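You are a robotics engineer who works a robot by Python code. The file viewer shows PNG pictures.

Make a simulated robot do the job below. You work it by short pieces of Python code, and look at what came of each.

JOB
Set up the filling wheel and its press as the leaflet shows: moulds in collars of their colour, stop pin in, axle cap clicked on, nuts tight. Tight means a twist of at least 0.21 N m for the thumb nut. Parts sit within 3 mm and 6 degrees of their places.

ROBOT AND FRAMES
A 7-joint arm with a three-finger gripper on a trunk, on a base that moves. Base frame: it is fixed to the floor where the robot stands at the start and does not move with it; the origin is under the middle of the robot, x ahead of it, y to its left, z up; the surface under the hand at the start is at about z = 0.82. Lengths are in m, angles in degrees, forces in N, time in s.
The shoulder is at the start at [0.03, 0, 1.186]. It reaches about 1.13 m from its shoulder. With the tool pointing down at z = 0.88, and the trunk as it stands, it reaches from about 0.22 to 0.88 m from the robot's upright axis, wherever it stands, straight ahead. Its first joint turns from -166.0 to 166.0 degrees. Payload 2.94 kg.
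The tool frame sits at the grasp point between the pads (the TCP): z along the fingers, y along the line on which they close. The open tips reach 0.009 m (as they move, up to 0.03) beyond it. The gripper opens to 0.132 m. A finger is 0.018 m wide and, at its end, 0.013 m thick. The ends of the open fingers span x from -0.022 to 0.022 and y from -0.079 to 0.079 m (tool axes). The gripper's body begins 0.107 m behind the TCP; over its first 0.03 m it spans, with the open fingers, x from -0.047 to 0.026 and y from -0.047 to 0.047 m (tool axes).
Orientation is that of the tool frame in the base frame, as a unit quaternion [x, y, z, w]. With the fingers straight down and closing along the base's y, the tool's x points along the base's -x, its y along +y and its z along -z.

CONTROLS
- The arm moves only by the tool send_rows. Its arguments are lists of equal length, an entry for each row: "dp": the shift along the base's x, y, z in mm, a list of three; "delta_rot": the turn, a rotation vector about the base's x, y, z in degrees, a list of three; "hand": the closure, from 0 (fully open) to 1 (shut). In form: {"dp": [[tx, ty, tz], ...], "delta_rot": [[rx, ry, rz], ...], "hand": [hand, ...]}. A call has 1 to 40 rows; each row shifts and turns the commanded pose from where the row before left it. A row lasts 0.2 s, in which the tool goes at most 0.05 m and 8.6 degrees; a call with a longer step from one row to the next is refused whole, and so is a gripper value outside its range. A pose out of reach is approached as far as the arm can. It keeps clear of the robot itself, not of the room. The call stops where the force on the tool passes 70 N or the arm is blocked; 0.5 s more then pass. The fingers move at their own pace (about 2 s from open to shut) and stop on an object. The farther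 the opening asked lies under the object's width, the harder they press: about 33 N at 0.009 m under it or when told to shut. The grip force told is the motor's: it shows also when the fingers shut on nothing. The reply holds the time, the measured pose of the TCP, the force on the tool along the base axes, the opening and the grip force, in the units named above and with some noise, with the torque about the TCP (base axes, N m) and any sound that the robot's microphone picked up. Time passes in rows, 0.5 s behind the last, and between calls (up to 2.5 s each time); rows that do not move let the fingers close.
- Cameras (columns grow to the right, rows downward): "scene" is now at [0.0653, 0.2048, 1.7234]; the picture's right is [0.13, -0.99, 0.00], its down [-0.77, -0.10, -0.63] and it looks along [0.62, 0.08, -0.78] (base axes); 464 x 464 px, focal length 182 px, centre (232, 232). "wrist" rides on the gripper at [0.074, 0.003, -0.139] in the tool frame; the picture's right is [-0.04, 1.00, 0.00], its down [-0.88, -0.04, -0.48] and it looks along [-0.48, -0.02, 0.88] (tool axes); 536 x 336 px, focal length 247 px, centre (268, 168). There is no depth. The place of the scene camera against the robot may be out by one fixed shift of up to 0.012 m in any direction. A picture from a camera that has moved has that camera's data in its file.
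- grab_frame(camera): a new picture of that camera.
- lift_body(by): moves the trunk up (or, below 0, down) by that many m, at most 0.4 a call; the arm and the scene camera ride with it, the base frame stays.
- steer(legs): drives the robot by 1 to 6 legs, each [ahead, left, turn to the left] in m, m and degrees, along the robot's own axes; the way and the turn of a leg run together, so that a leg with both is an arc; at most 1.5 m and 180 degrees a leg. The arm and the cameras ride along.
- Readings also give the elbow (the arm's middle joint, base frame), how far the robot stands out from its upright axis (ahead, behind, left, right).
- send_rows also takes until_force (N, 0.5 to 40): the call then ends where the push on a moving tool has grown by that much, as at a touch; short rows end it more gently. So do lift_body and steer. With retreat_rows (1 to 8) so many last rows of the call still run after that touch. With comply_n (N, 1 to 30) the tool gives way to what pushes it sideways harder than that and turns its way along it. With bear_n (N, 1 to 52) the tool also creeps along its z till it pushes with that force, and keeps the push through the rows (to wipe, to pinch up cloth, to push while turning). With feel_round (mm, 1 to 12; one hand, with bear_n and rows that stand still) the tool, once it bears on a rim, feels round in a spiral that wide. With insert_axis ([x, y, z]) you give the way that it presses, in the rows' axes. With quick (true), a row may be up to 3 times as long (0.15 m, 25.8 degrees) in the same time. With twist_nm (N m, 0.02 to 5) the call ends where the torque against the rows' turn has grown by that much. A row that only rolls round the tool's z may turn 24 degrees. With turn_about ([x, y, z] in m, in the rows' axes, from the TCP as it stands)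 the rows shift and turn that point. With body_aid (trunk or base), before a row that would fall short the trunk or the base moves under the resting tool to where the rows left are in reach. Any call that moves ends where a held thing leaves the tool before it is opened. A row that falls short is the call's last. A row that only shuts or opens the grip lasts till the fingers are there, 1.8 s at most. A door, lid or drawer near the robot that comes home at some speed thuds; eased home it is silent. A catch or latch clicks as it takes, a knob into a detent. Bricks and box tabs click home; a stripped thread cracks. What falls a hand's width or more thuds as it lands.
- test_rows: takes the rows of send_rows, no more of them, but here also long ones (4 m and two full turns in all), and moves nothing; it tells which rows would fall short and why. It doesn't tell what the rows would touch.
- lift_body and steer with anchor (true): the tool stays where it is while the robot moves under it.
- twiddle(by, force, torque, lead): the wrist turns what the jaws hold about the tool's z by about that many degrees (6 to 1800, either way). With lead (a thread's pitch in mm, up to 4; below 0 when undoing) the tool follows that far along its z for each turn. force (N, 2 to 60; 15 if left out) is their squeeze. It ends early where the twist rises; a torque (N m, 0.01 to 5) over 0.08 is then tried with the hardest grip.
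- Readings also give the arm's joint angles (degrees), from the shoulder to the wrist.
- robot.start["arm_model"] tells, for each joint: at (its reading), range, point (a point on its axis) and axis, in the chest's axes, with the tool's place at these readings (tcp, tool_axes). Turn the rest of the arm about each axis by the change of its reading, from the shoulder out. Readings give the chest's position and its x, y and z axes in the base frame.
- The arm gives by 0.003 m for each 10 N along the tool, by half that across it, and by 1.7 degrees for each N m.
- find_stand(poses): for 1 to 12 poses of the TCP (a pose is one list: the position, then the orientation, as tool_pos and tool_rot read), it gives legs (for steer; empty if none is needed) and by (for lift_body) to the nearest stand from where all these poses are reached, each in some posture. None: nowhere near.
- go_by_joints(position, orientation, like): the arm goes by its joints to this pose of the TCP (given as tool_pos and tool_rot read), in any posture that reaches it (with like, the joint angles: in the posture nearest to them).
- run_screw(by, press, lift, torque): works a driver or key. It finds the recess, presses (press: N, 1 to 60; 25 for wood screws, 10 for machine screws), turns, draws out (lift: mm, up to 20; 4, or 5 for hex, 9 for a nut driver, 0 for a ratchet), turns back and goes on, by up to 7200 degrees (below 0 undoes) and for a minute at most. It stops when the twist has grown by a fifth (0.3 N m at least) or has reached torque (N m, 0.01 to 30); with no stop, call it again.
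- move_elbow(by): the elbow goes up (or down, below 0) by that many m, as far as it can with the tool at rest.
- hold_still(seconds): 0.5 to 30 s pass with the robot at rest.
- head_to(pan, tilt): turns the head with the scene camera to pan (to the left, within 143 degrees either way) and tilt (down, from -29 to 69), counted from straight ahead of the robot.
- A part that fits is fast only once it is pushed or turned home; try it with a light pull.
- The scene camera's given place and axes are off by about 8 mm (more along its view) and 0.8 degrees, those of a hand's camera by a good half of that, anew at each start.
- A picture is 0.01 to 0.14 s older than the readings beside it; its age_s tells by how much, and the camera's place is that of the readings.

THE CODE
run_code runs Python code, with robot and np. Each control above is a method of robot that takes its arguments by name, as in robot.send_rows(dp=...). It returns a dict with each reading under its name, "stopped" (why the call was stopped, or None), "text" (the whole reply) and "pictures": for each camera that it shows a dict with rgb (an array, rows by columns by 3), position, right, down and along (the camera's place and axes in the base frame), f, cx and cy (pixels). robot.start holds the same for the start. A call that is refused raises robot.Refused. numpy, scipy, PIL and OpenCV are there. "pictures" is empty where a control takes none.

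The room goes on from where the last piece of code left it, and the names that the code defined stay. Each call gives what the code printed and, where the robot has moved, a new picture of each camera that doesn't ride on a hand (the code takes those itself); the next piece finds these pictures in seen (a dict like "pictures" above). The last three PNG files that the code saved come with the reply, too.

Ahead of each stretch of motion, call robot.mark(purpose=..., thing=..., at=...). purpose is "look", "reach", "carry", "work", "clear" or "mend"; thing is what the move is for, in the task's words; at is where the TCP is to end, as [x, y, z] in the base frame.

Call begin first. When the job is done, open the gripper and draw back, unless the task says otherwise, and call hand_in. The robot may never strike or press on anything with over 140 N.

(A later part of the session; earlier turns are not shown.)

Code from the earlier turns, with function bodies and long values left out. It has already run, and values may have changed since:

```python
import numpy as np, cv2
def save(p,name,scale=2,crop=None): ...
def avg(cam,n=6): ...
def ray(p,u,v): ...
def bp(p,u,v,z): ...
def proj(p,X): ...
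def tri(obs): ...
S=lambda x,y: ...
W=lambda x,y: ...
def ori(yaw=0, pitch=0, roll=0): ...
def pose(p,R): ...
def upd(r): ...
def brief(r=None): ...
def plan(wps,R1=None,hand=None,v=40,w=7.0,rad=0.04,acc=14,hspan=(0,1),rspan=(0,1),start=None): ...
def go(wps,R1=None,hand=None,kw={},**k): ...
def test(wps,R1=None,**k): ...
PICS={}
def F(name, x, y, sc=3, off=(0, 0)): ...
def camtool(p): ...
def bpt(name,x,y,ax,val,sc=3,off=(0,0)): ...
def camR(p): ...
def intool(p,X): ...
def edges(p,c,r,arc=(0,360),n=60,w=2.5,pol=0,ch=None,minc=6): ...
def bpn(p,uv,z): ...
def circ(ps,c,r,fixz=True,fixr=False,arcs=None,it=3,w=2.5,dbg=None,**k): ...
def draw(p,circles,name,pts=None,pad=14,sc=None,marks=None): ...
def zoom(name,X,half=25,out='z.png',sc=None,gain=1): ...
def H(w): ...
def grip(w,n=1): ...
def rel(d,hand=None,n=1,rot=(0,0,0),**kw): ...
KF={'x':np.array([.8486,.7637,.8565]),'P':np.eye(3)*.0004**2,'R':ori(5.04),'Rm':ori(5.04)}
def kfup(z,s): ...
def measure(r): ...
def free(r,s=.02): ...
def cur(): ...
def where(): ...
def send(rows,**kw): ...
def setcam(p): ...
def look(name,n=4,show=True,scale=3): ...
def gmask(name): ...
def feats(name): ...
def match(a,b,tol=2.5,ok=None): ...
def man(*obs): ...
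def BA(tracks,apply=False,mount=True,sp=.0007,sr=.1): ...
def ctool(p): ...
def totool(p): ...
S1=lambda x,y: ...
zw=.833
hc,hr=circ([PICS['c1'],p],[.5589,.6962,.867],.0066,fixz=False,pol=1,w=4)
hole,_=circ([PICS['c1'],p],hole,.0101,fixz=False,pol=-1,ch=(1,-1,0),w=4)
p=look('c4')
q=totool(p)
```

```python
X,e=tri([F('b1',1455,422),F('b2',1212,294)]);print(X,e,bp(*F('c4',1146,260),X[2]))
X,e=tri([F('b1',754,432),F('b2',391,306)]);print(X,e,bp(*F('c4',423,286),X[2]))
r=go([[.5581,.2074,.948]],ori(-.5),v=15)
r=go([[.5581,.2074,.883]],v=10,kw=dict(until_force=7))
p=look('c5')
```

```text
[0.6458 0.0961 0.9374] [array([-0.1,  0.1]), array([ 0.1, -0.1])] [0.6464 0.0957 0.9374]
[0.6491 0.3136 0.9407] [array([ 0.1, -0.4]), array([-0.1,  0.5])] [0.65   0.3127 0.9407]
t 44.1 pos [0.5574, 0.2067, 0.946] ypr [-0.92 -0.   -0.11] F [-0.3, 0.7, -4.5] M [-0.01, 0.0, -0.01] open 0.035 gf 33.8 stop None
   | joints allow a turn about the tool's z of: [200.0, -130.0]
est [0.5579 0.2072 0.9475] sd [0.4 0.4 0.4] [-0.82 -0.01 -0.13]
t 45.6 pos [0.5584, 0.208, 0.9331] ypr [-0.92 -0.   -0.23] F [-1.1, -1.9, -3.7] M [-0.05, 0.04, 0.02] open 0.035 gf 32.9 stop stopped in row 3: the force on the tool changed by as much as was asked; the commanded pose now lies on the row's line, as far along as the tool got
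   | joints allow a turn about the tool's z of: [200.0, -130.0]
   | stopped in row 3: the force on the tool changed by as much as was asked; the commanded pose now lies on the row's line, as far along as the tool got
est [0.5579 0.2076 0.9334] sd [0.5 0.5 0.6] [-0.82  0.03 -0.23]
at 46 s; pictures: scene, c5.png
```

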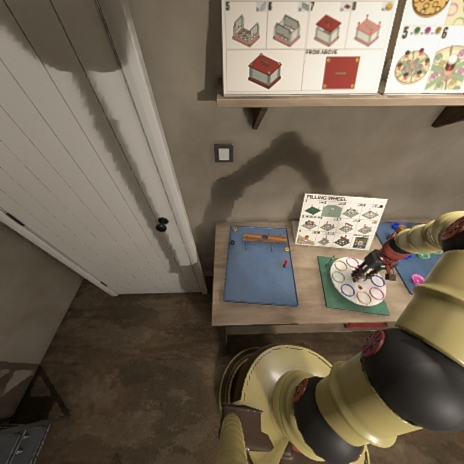

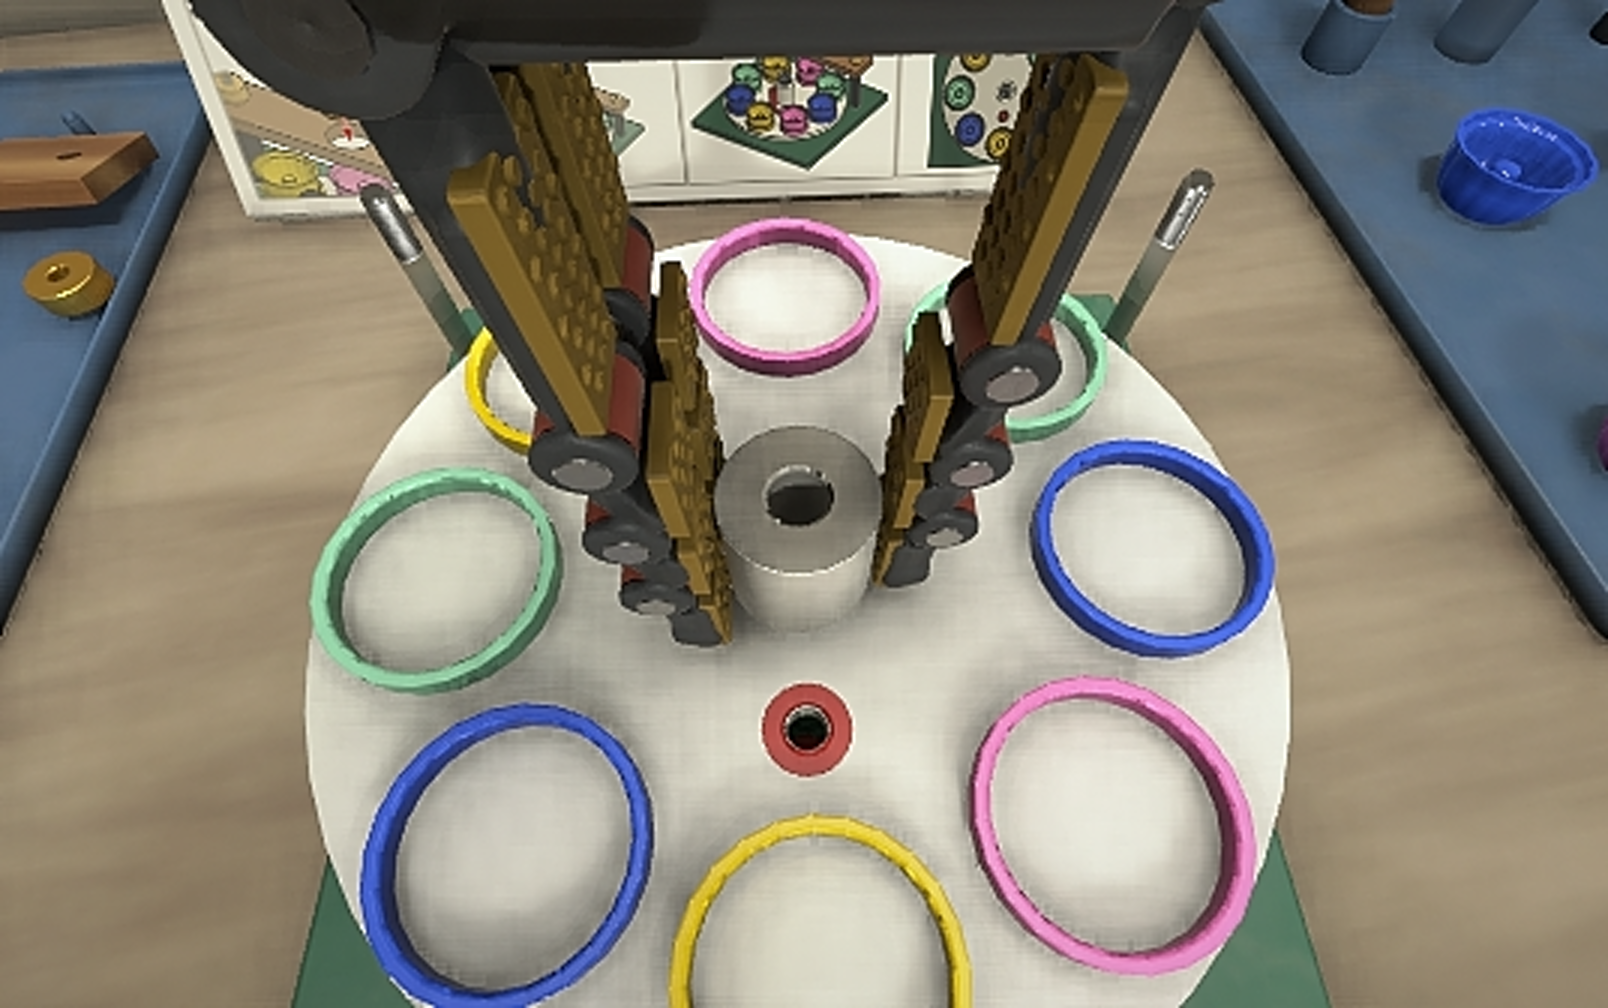

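```python
x=KF['x']
r=go([[x[0]-.0002,x[1]-.0006,x[2]-.002],[x[0]-.0002,x[1]-.0006,.883]],v=8,rad=.001,kw=dict(until_force=10))
p=look('c6')
```

```text
t 48.3 pos [0.5579, 0.2062, 0.8906] ypr [-0.92  0.34 -0.12] F [-3.8, -1.6, -2.8] M [0.0, 0.13, -0.01] open 0.035 gf 32.9 stop stopped in row 7: the force on the tool changed by as much as was asked; the commanded pose now lies on the row's line, as far along as the tool got
   | joints allow a turn about the tool's z of: [200.0, -130.0]
   | stopped in row 7: the force on the tool changed by as much as was asked; the commanded pose now lies on the row's line, as far along as the tool got
est [0.5577 0.2067 0.8908] sd [0.5 0.6 0.6] [-0.85  0.34 -0.06]
at 48 s; pictures: scene, c6.png
```

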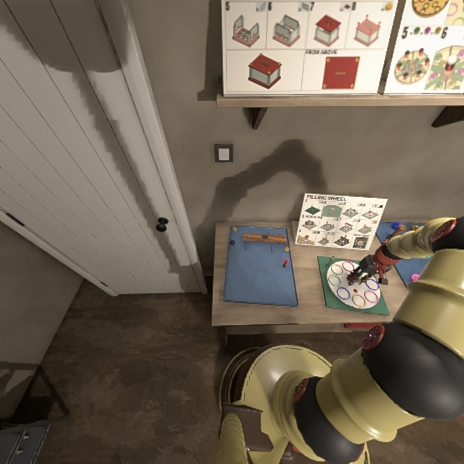

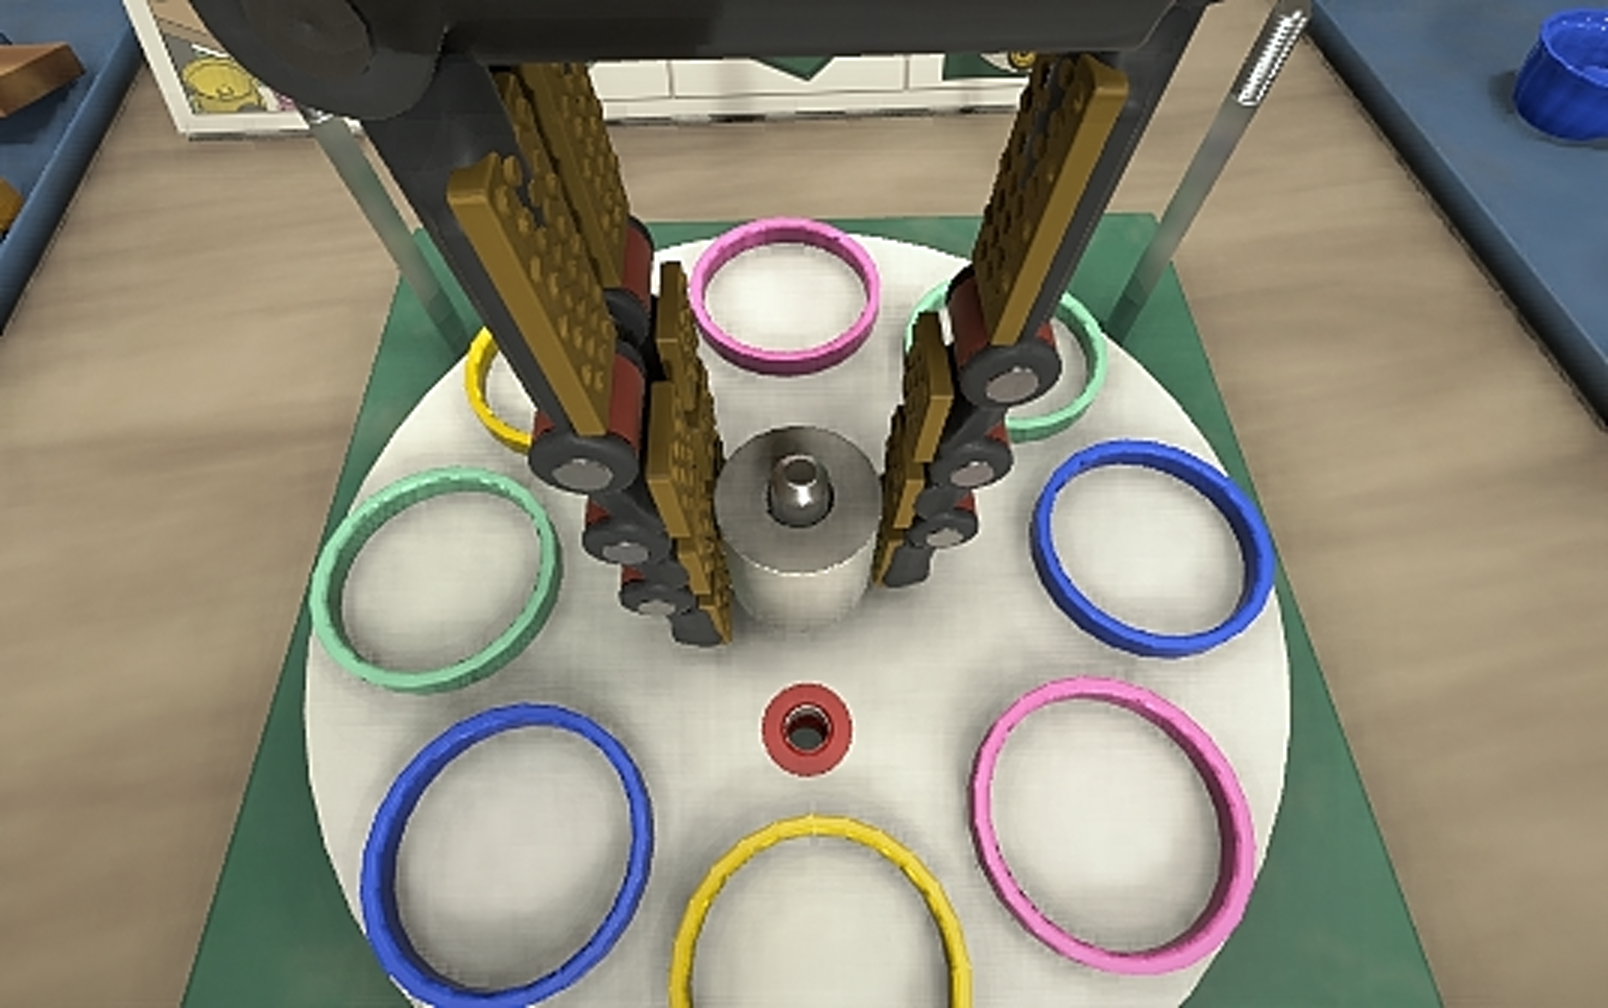

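```python
robot.mark(purpose='clear',thing='wheel',at=[.5577,.2067,.98])
r=grip(.052)
p=look('c7',show=False)
robot.mark(purpose='reach',thing='stop pin',at=[.628,.533,.90])
r=go([[.5577,.2067,.99],[.59,.42,.99],[.628,.533,.95]],ori(0),hand=H(.04),hspan=(.3,1),rad=.04)
p=look('d1')
zoom('c7',(800,620),70,'a.png')
```

```text
t 49.9 pos [0.5579, 0.2059, 0.891] ypr [-0.8   0.34 -0.  ] F [-0.7, 0.0, -0.5] M [0.0, -0.04, 0.01] open 0.0525 gf 0.0 stop None
   | mean force: [0.0, 0.15, -1.29]
   | joints allow a turn about the tool's z of: [200.0, -130.0]
est [0.5577 0.2066 0.891 ] sd [0.4 0.4 0.5] [-0.79  0.38  0.03]
t 53.9 pos [0.629, 0.5338, 0.9504] ypr [-0.34  0.11  0.11] F [-0.2, -0.6, 0.0] M [0.02, 0.01, 0.01] open 0.0404 gf 0.0 stop None
   | joints allow a turn about the tool's z of: [170.0, -170.0]
est [0.6283 0.5336 0.9504] sd [0.5 0.5 0.5] [-0.3   0.09  0.13]
a.png sc 6 off (196, 136)
at 54 s; pictures: scene, d1.png, a.png
```

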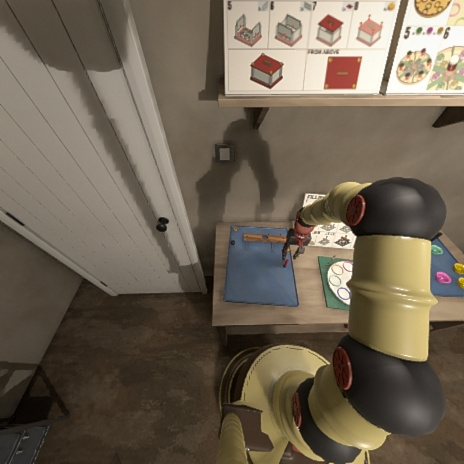

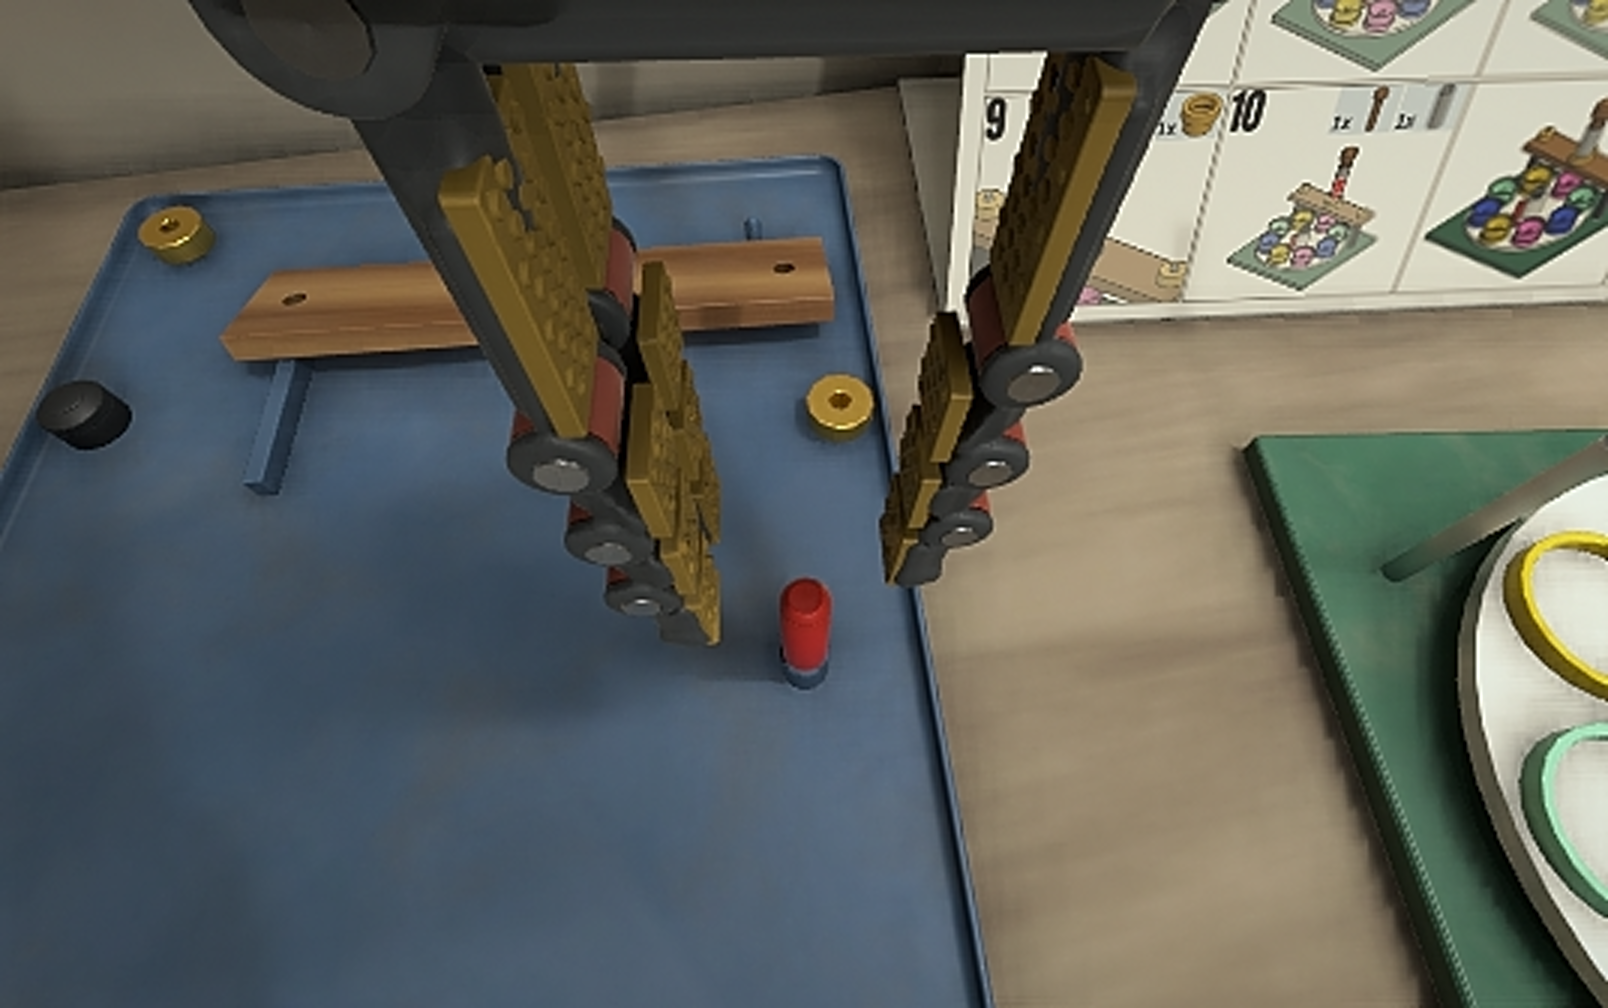

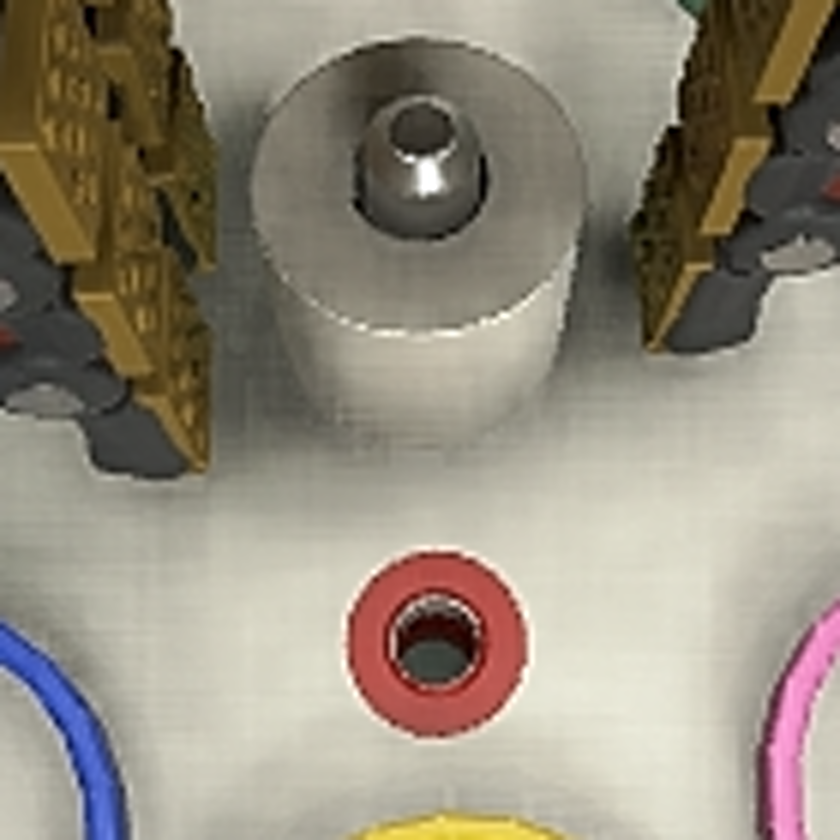

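```python
print('pin top',*tri([F('b1',118,591),F('c1',1299,840),F('d1',806,598)]))
zoom('d1',(806,630),30,'a.png');zoom('c1',(1245,845),35,'b.png');zoom('b1',(185,620),35,'c.png')
p=PICS['c7']
WH,_=circ(p,[.5167,.208,.8575],.01,pol=-1,ch=(1,-1,0))
circ(p,[.5575,.207,.8575],.12,arcs=[(60,110),(-110,-60)],pol=-1)
circ(p,[.5575,.207,.891],.018,arcs=[(-90,90)])
print('axle top',*tri([F('b1',568,200,11,(323,233)),F('b2',456,452,10,(225,180)),F('b3',799,401),F('c7',421,128,6,(196,136))]))
```

```text
pin top [0.6277 0.5333 0.8905] [array([-0.2, -0.3]), array([-1.1,  0.7]), array([ 0.4, -0.9])]
a.png sc 15 off (238, 180)
b.png sc 12 off (380, 246)
c.png sc 12 off (26, 171)
circle [0.5164 0.2081 0.8575] r 0.0101 n 60 med px 0.09
circle [0.5565 0.2066 0.8575] r 0.1190 n 9 med px 0.07
circle [0.5578 0.2076 0.891 ] r 0.0177 n 30 med px 0.18
axle top [0.5579 0.2078 0.9009] [array([-0.5, -0.2]), array([0.1, 0.8]), array([-0.3, -0.8]), array([ 0.8, -0.2])]
at 54 s; pictures: a.png, b.png, c.png
```

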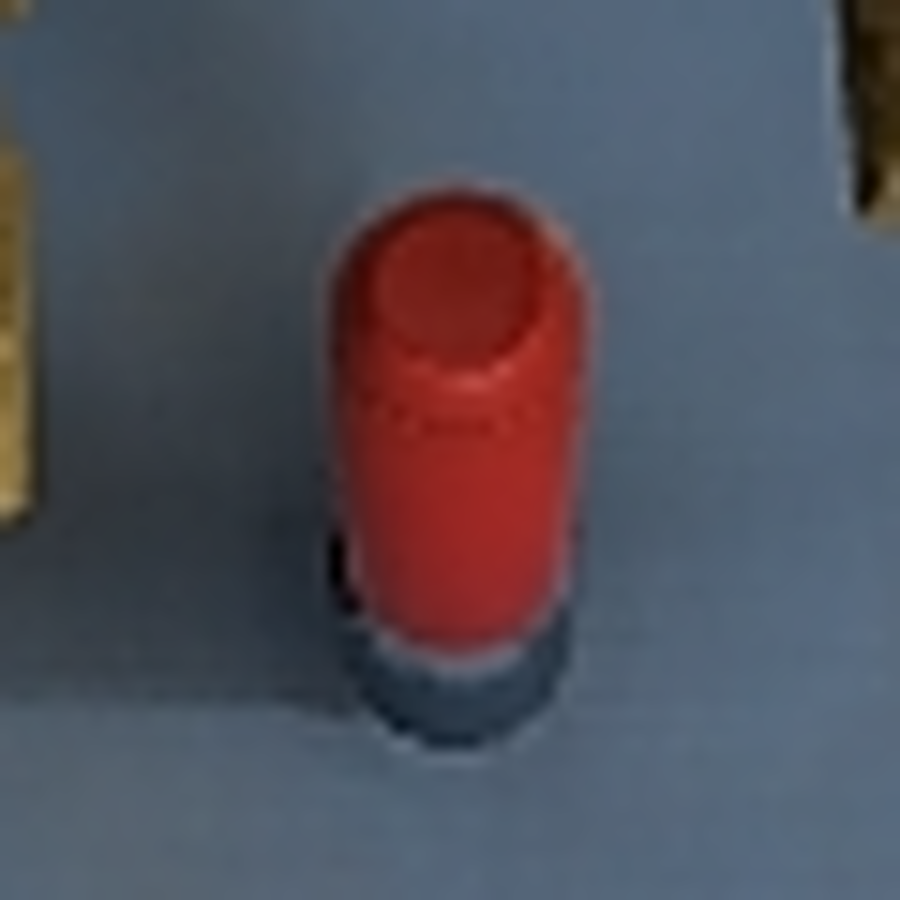

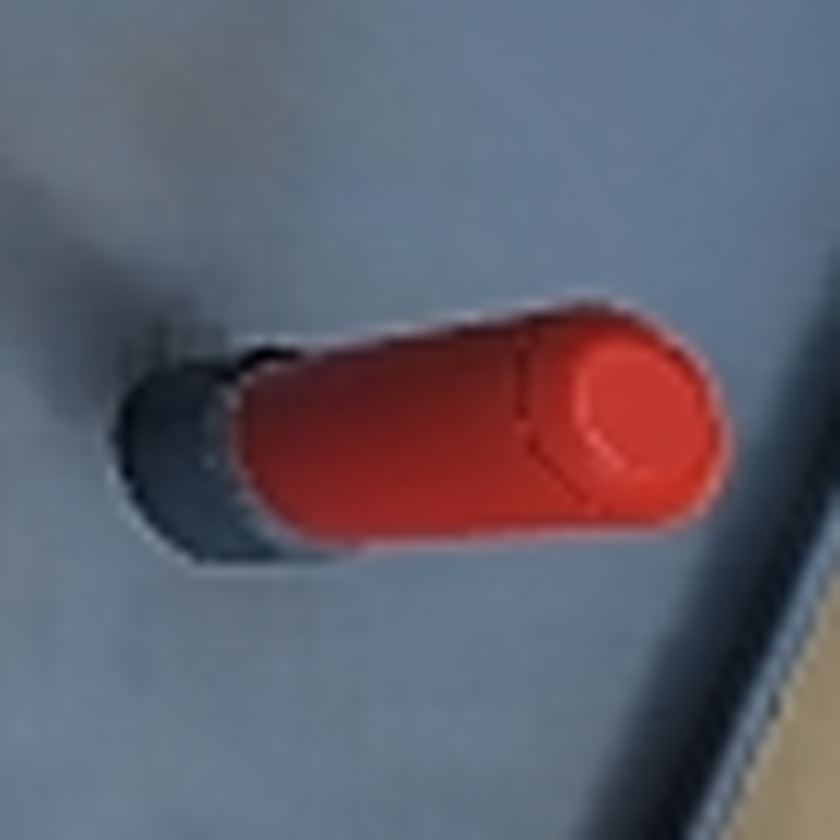

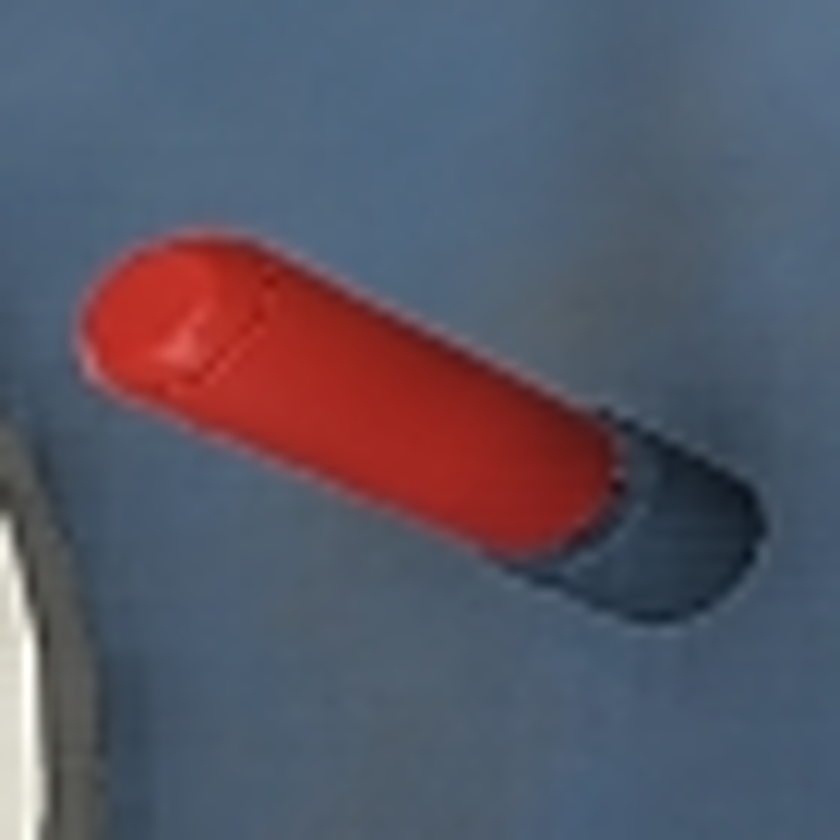

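```python
c=bp(*F('d1',456,287,15,(238,180)),.8905);print(c)
r=go([[c[0]+.0005,c[1]-.0003,.895]],ori(0),hand=H(.034),v=25)
p=look('d2',show=False)
zoom('d2',(800,520),55,'a.png')
c2,_=circ(p,c,.0045,w=3,minc=3,dbg='b.png');print(c2-KF['x'])
```

```text
[0.6287 0.5331 0.8905]
t 55.0 pos [0.6316, 0.531, 0.8939] ypr [-0.34  0.11  0.11] F [0.0, -0.3, 0.0] M [-0.01, 0.0, 0.01] open 0.0344 gf 0.0 stop None
   | joints allow a turn about the tool's z of: [170.0, -170.0]
est [0.6302 0.5323 0.8946] sd [0.5 0.5 0.5] [-0.32  0.14  0.11]
a.png sc 8 off (211, 118)
circle [0.6279 0.5335 0.8905] r 0.0052 n 54 med px 0.20
[-0.0023  0.0012 -0.0041]
at 55 s; pictures: scene, a.png, b.png
```

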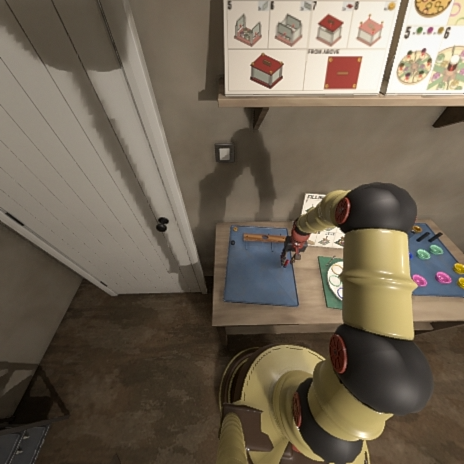

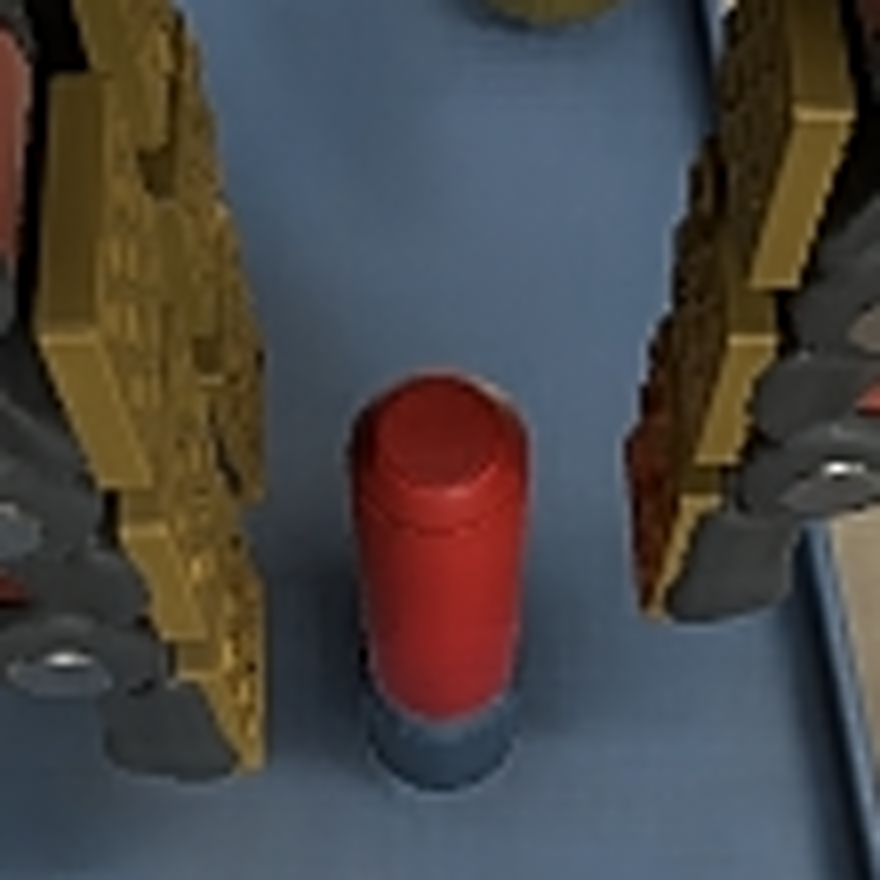

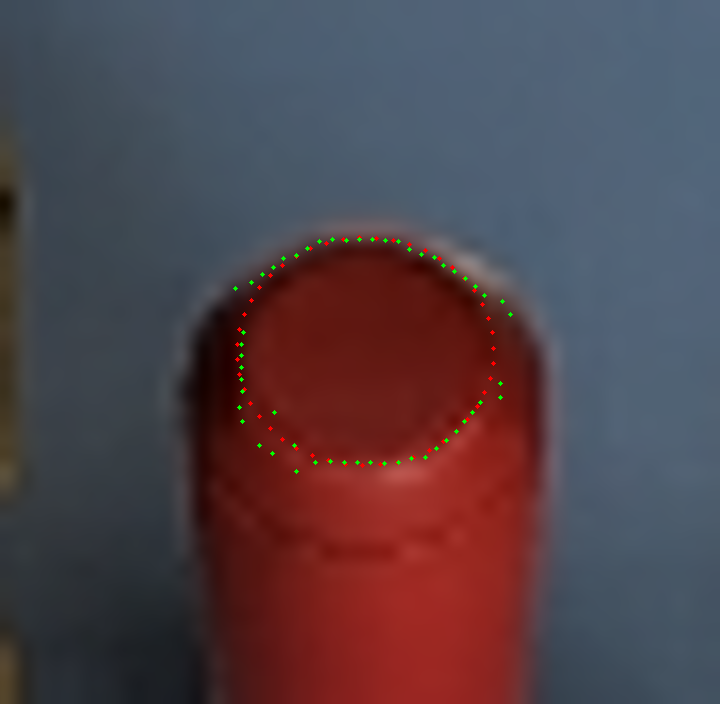

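```python
r=send(dict(dp=[[-1.5,.7,0],[0,0,0],[0,0,0]],delta_rot=[[0,0,0]]*3,hand=[H(.028),1,1]))
robot.mark(purpose='carry',thing='stop pin',at=[.5164,.208,.906])
x=KF['x']
r=go([[x[0],x[1],.985],[.53,.26,.985],[.518,.208,.952]],ori(20),rad=.035,v=35,rspan=(.25,.9))
p=look('d3')
zoom('d3',(800,600),55,'a.png')
```

```text
t 56.3 pos [0.6274, 0.5324, 0.8933] ypr [-0.34  0.11 -0.  ] F [-0.1, 0.0, 0.0] M [0.0, 0.02, 0.04] open 0.0143 gf 32.5 stop None
   | mean force: [0.1, -0.06, 0.33]
   | joints allow a turn about the tool's z of: [170.0, -170.0]
est [0.6282 0.533  0.8943] sd [0.4 0.4 0.4] [-0.33  0.12  0.05]
t 60.4 pos [0.5179, 0.2092, 0.9507] ypr [19.7   0.32  0.17] F [-1.0, -0.4, 0.6] M [0.04, 0.01, -0.02] open 0.0143 gf 33.0 stop None
   | joints allow a turn about the tool's z of: [230.0, -110.0]
est [0.5183 0.2088 0.9512] sd [0.5 0.5 0.5] [19.74  0.3   0.08]
a.png sc 8 off (211, 145)
at 60 s; pictures: scene, d3.png, a.png
```

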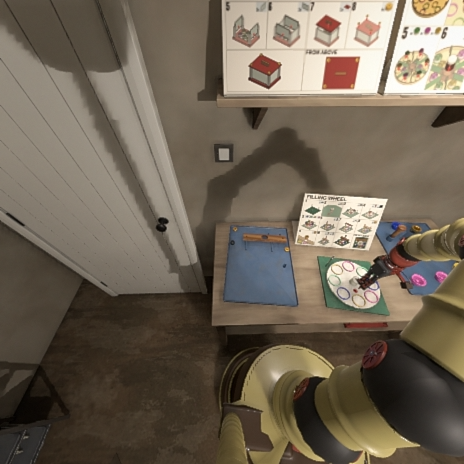

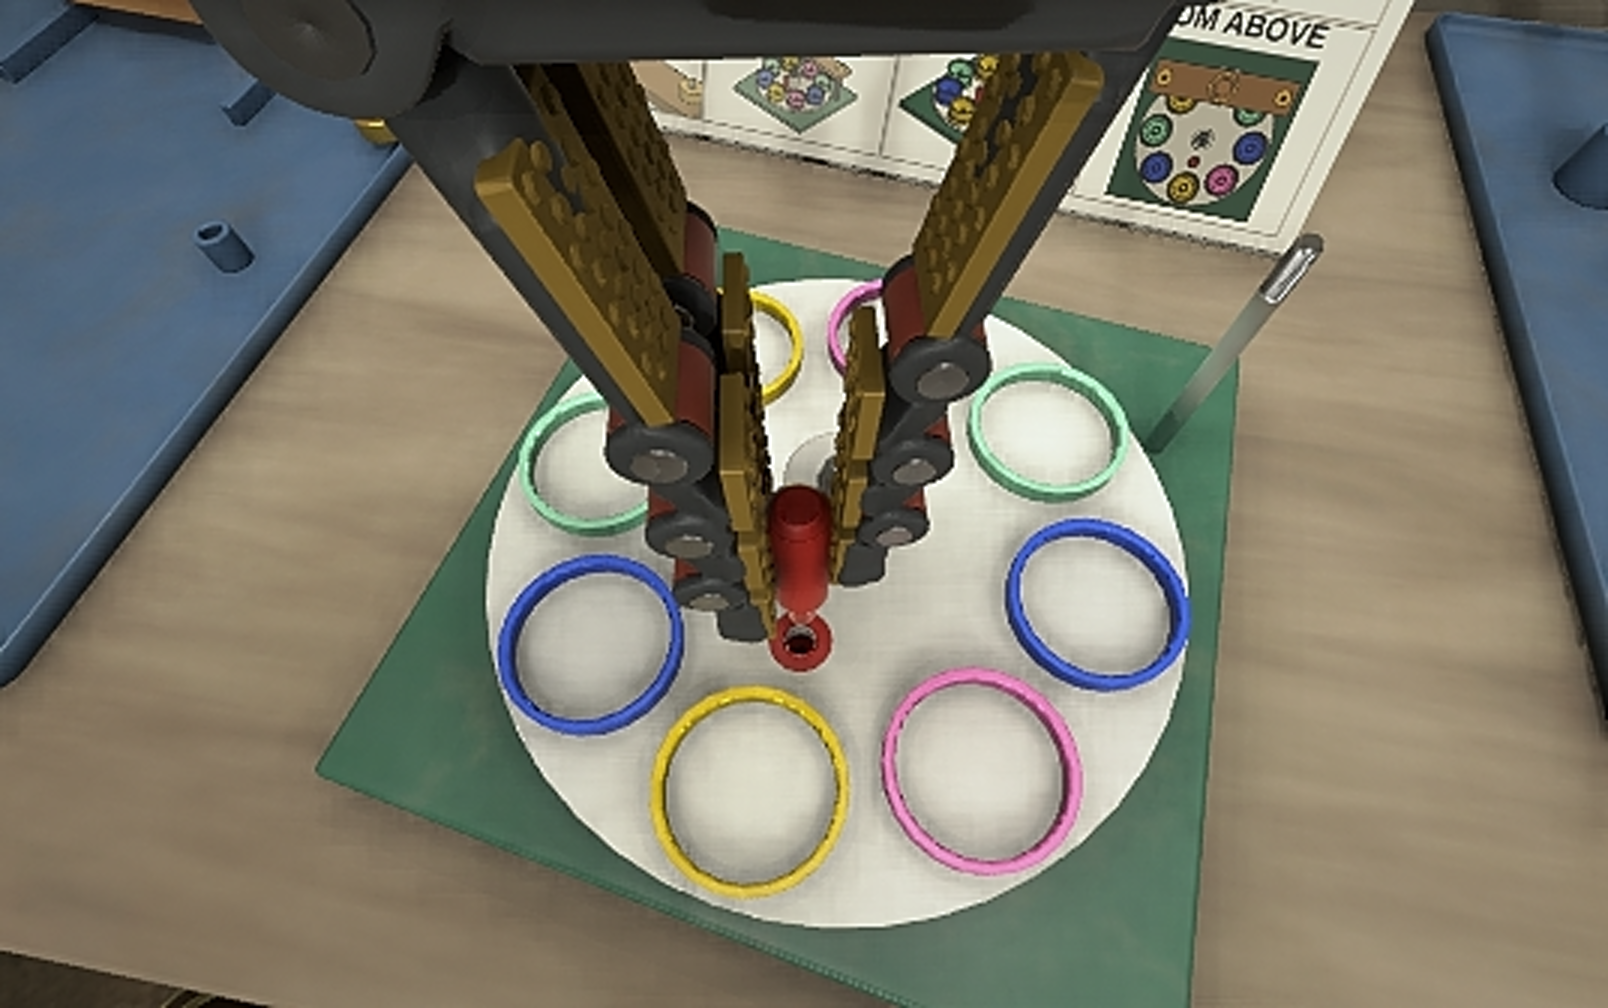

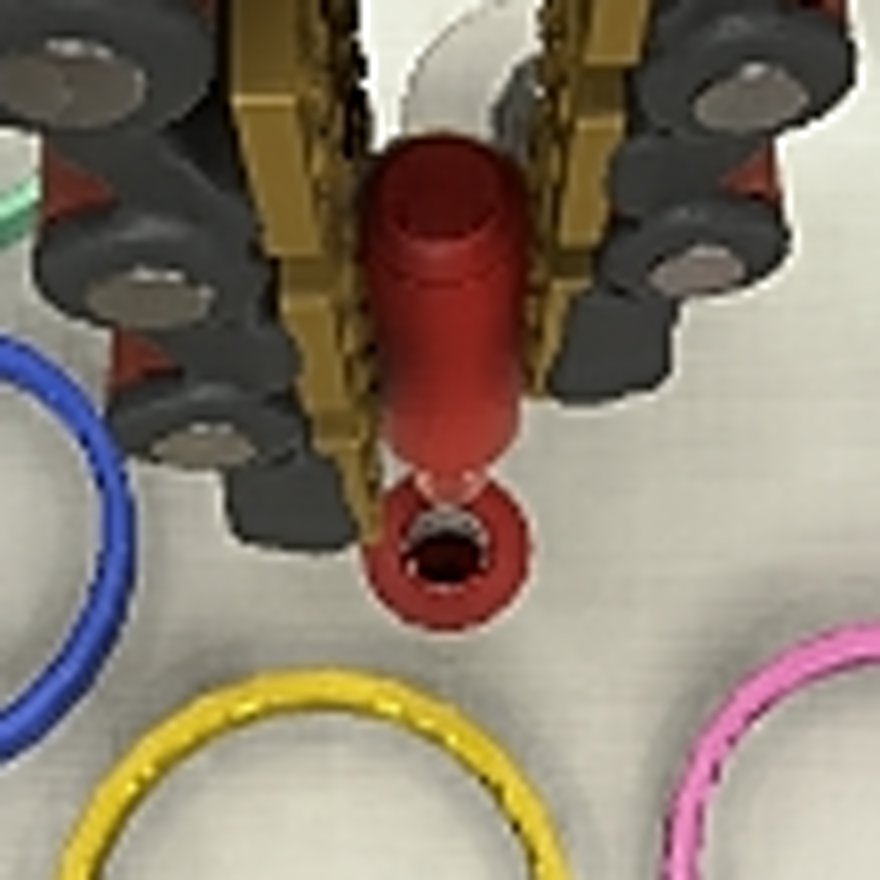

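```python
p=PICS['d3'];q=totool(p)
hh,_=circ(p,[.5164,.208,.8575],.01,pol=-1,ch=(1,-1,0),arcs=[(120,320)])
print('hole in tool',intool(p,hh))
circ(q,[-.001,.0005,-.004],.005,minc=2,dbg='a.png')
circ(q,[-.001,.0005,-.048],.007,arcs=[(100,260)],pol=-1,ch=(1,-1,0),fixr=True,dbg='b.png')
for z in(-.062,-.065): print(bp(q,*F('d3',448,472,8,(211,145))[1:],z))
AX=np.array([.5578,.2077])
COL={}
names=['pinkF','yelFL','grnL','bluNL','yelN','pinkNR','bluR','grnFR']
for i,n in enumerate(names):
    a=np.radians(-.8+45*i)
    if i in(3,4,5,6,7): COL[n]=circ(p,[*(AX+.089*np.array([np.cos(a),np.sin(a)])),.8655],.027,w=2,arcs=[(0,360)],dbg='c.png' if i==4 else None)
```

```text
circle [0.5165 0.2093 0.8575] r 0.0100 n 33 med px 0.09
hole in tool [0.001  0.0009 0.0937]
circle [ 0.0003  0.0009 -0.004 ] r 0.0050 n 57 med px 0.26
circle [-0.0014  0.0004 -0.048 ] r 0.0070 n 26 med px 0.13
[-0.003   0.0007 -0.062 ]
[-0.0019  0.0007 -0.065 ]
circle [0.4968 0.2726 0.8655] r 0.0268 n 56 med px 0.31
circle [0.4679 0.2072 0.8655] r 0.0260 n 55 med px 0.37
circle [0.4932 0.1459 0.8655] r 0.0265 n 58 med px 0.45
circle [0.5576 0.1209 0.8655] r 0.0268 n 52 med px 0.32
circle [0.6173 0.1442 0.8655] r 0.0267 n 55 med px 0.55
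at 60 s; pictures: a.png, b.png, c.png
```

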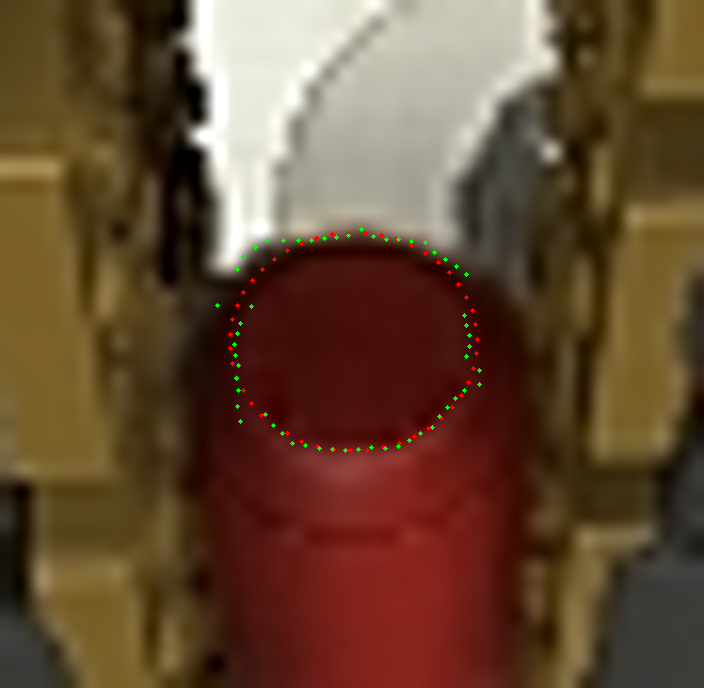

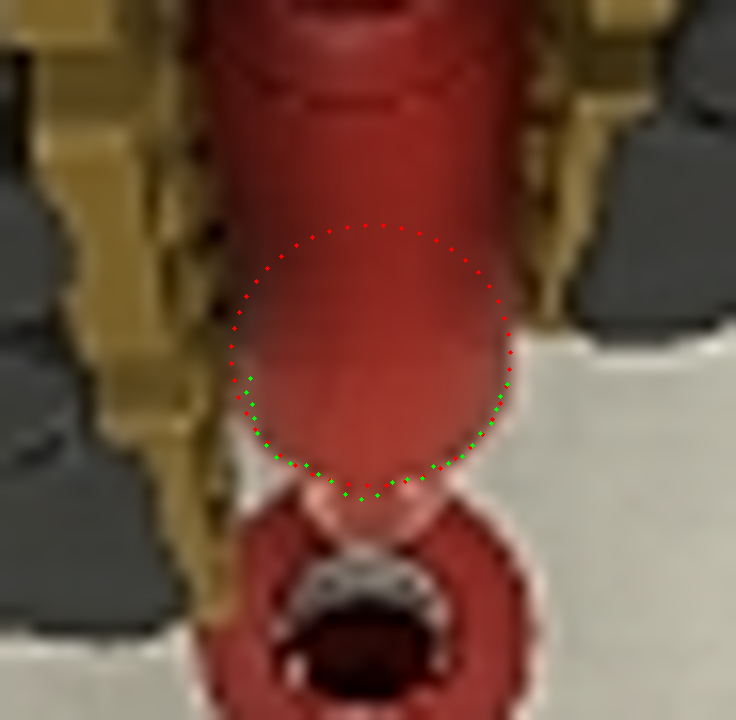

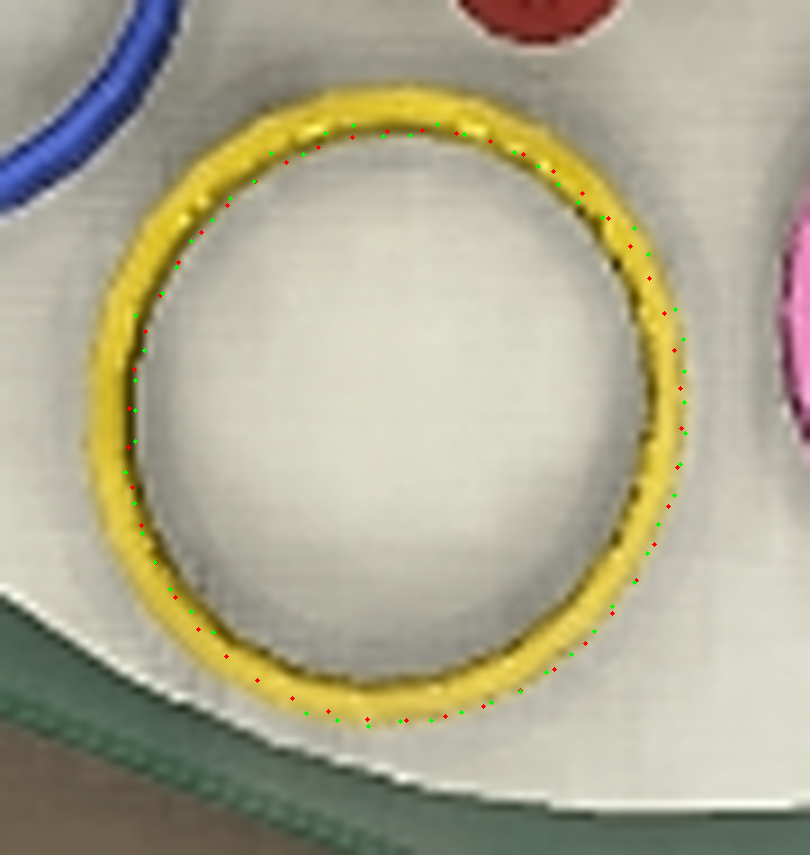

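```python
x=KF['x']
r=go([[x[0]-.0005,x[1]+.0001,.932]],v=15)
r=go([[x[0]-.0005,x[1]+.0001,.901]],v=6,kw=dict(until_force=8))
p=look('d4',show=False);zoom('d4',(800,580),55,'a.png')
```

```text
t 61.4 pos [0.5161, 0.2067, 0.9311] ypr [19.81 -0.02  0.11] F [-0.1, 0.5, 0.0] M [0.0, 0.02, 0.02] open 0.0143 gf 33.4 stop None
   | joints allow a turn about the tool's z of: [230.0, -110.0]
est [0.5168 0.2084 0.9319] sd [0.4 0.4 0.4] [19.81 -0.14  0.11]
t 62.9 pos [0.5177, 0.2076, 0.9037] ypr [19.81 -0.02  0.11] F [-0.9, 0.6, 8.3] M [0.07, 0.04, 0.05] open 0.0143 gf 33.2 stop None
   | joints allow a turn about the tool's z of: [230.0, -110.0]
est [0.5177 0.2089 0.9022] sd [0.4 0.4 0.4] [19.8  -0.16  0.14]
a.png sc 8 off (211, 138)
at 63 s; pictures: scene, a.png
```

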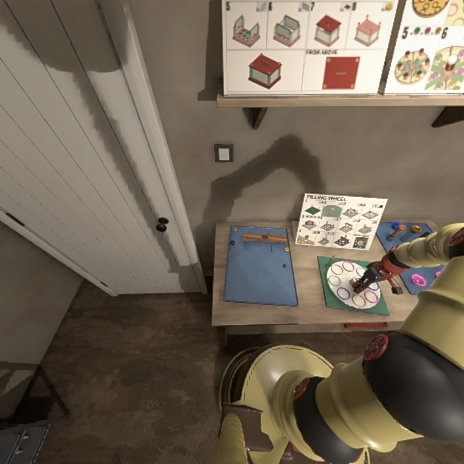

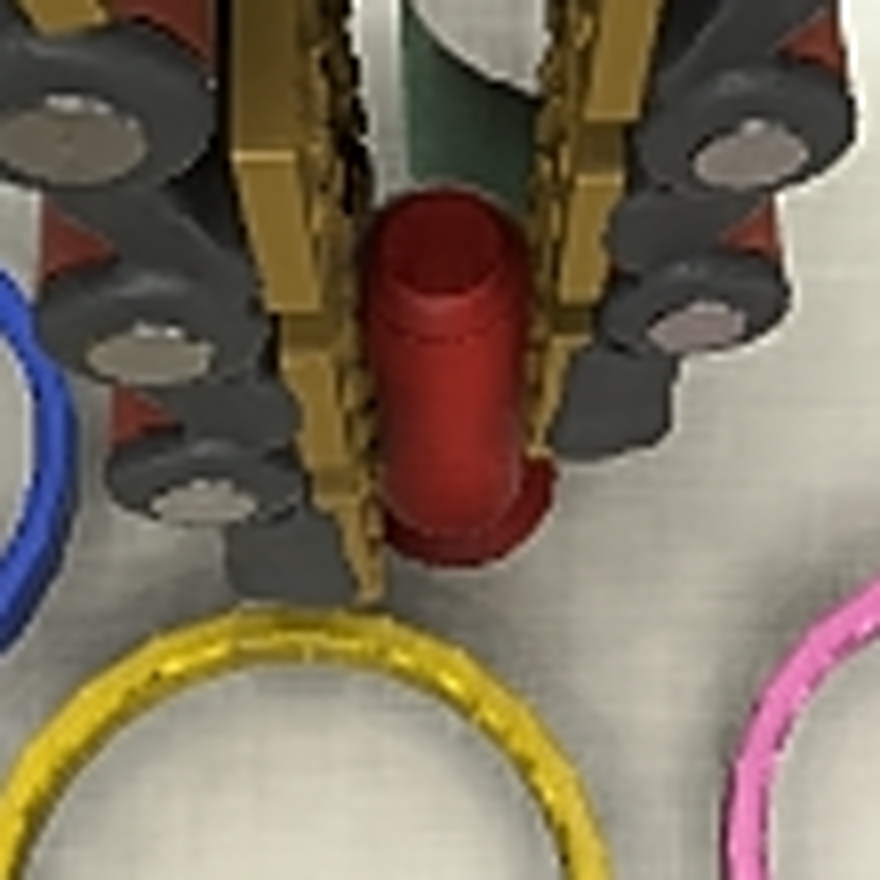

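```python
zoom('a1',(575,846),35,'a.png',gain=1.6);zoom('c1',(813,268),25,'b.png',gain=1.6);zoom('d1',(90,412),30,'c.png',gain=1.6)
```

```text
a.png sc 12 off (156, 247)
b.png sc 18 off (246, 64)
c.png sc 15 off (0, 107)
at 63 s; pictures: a.png, b.png, c.png
```

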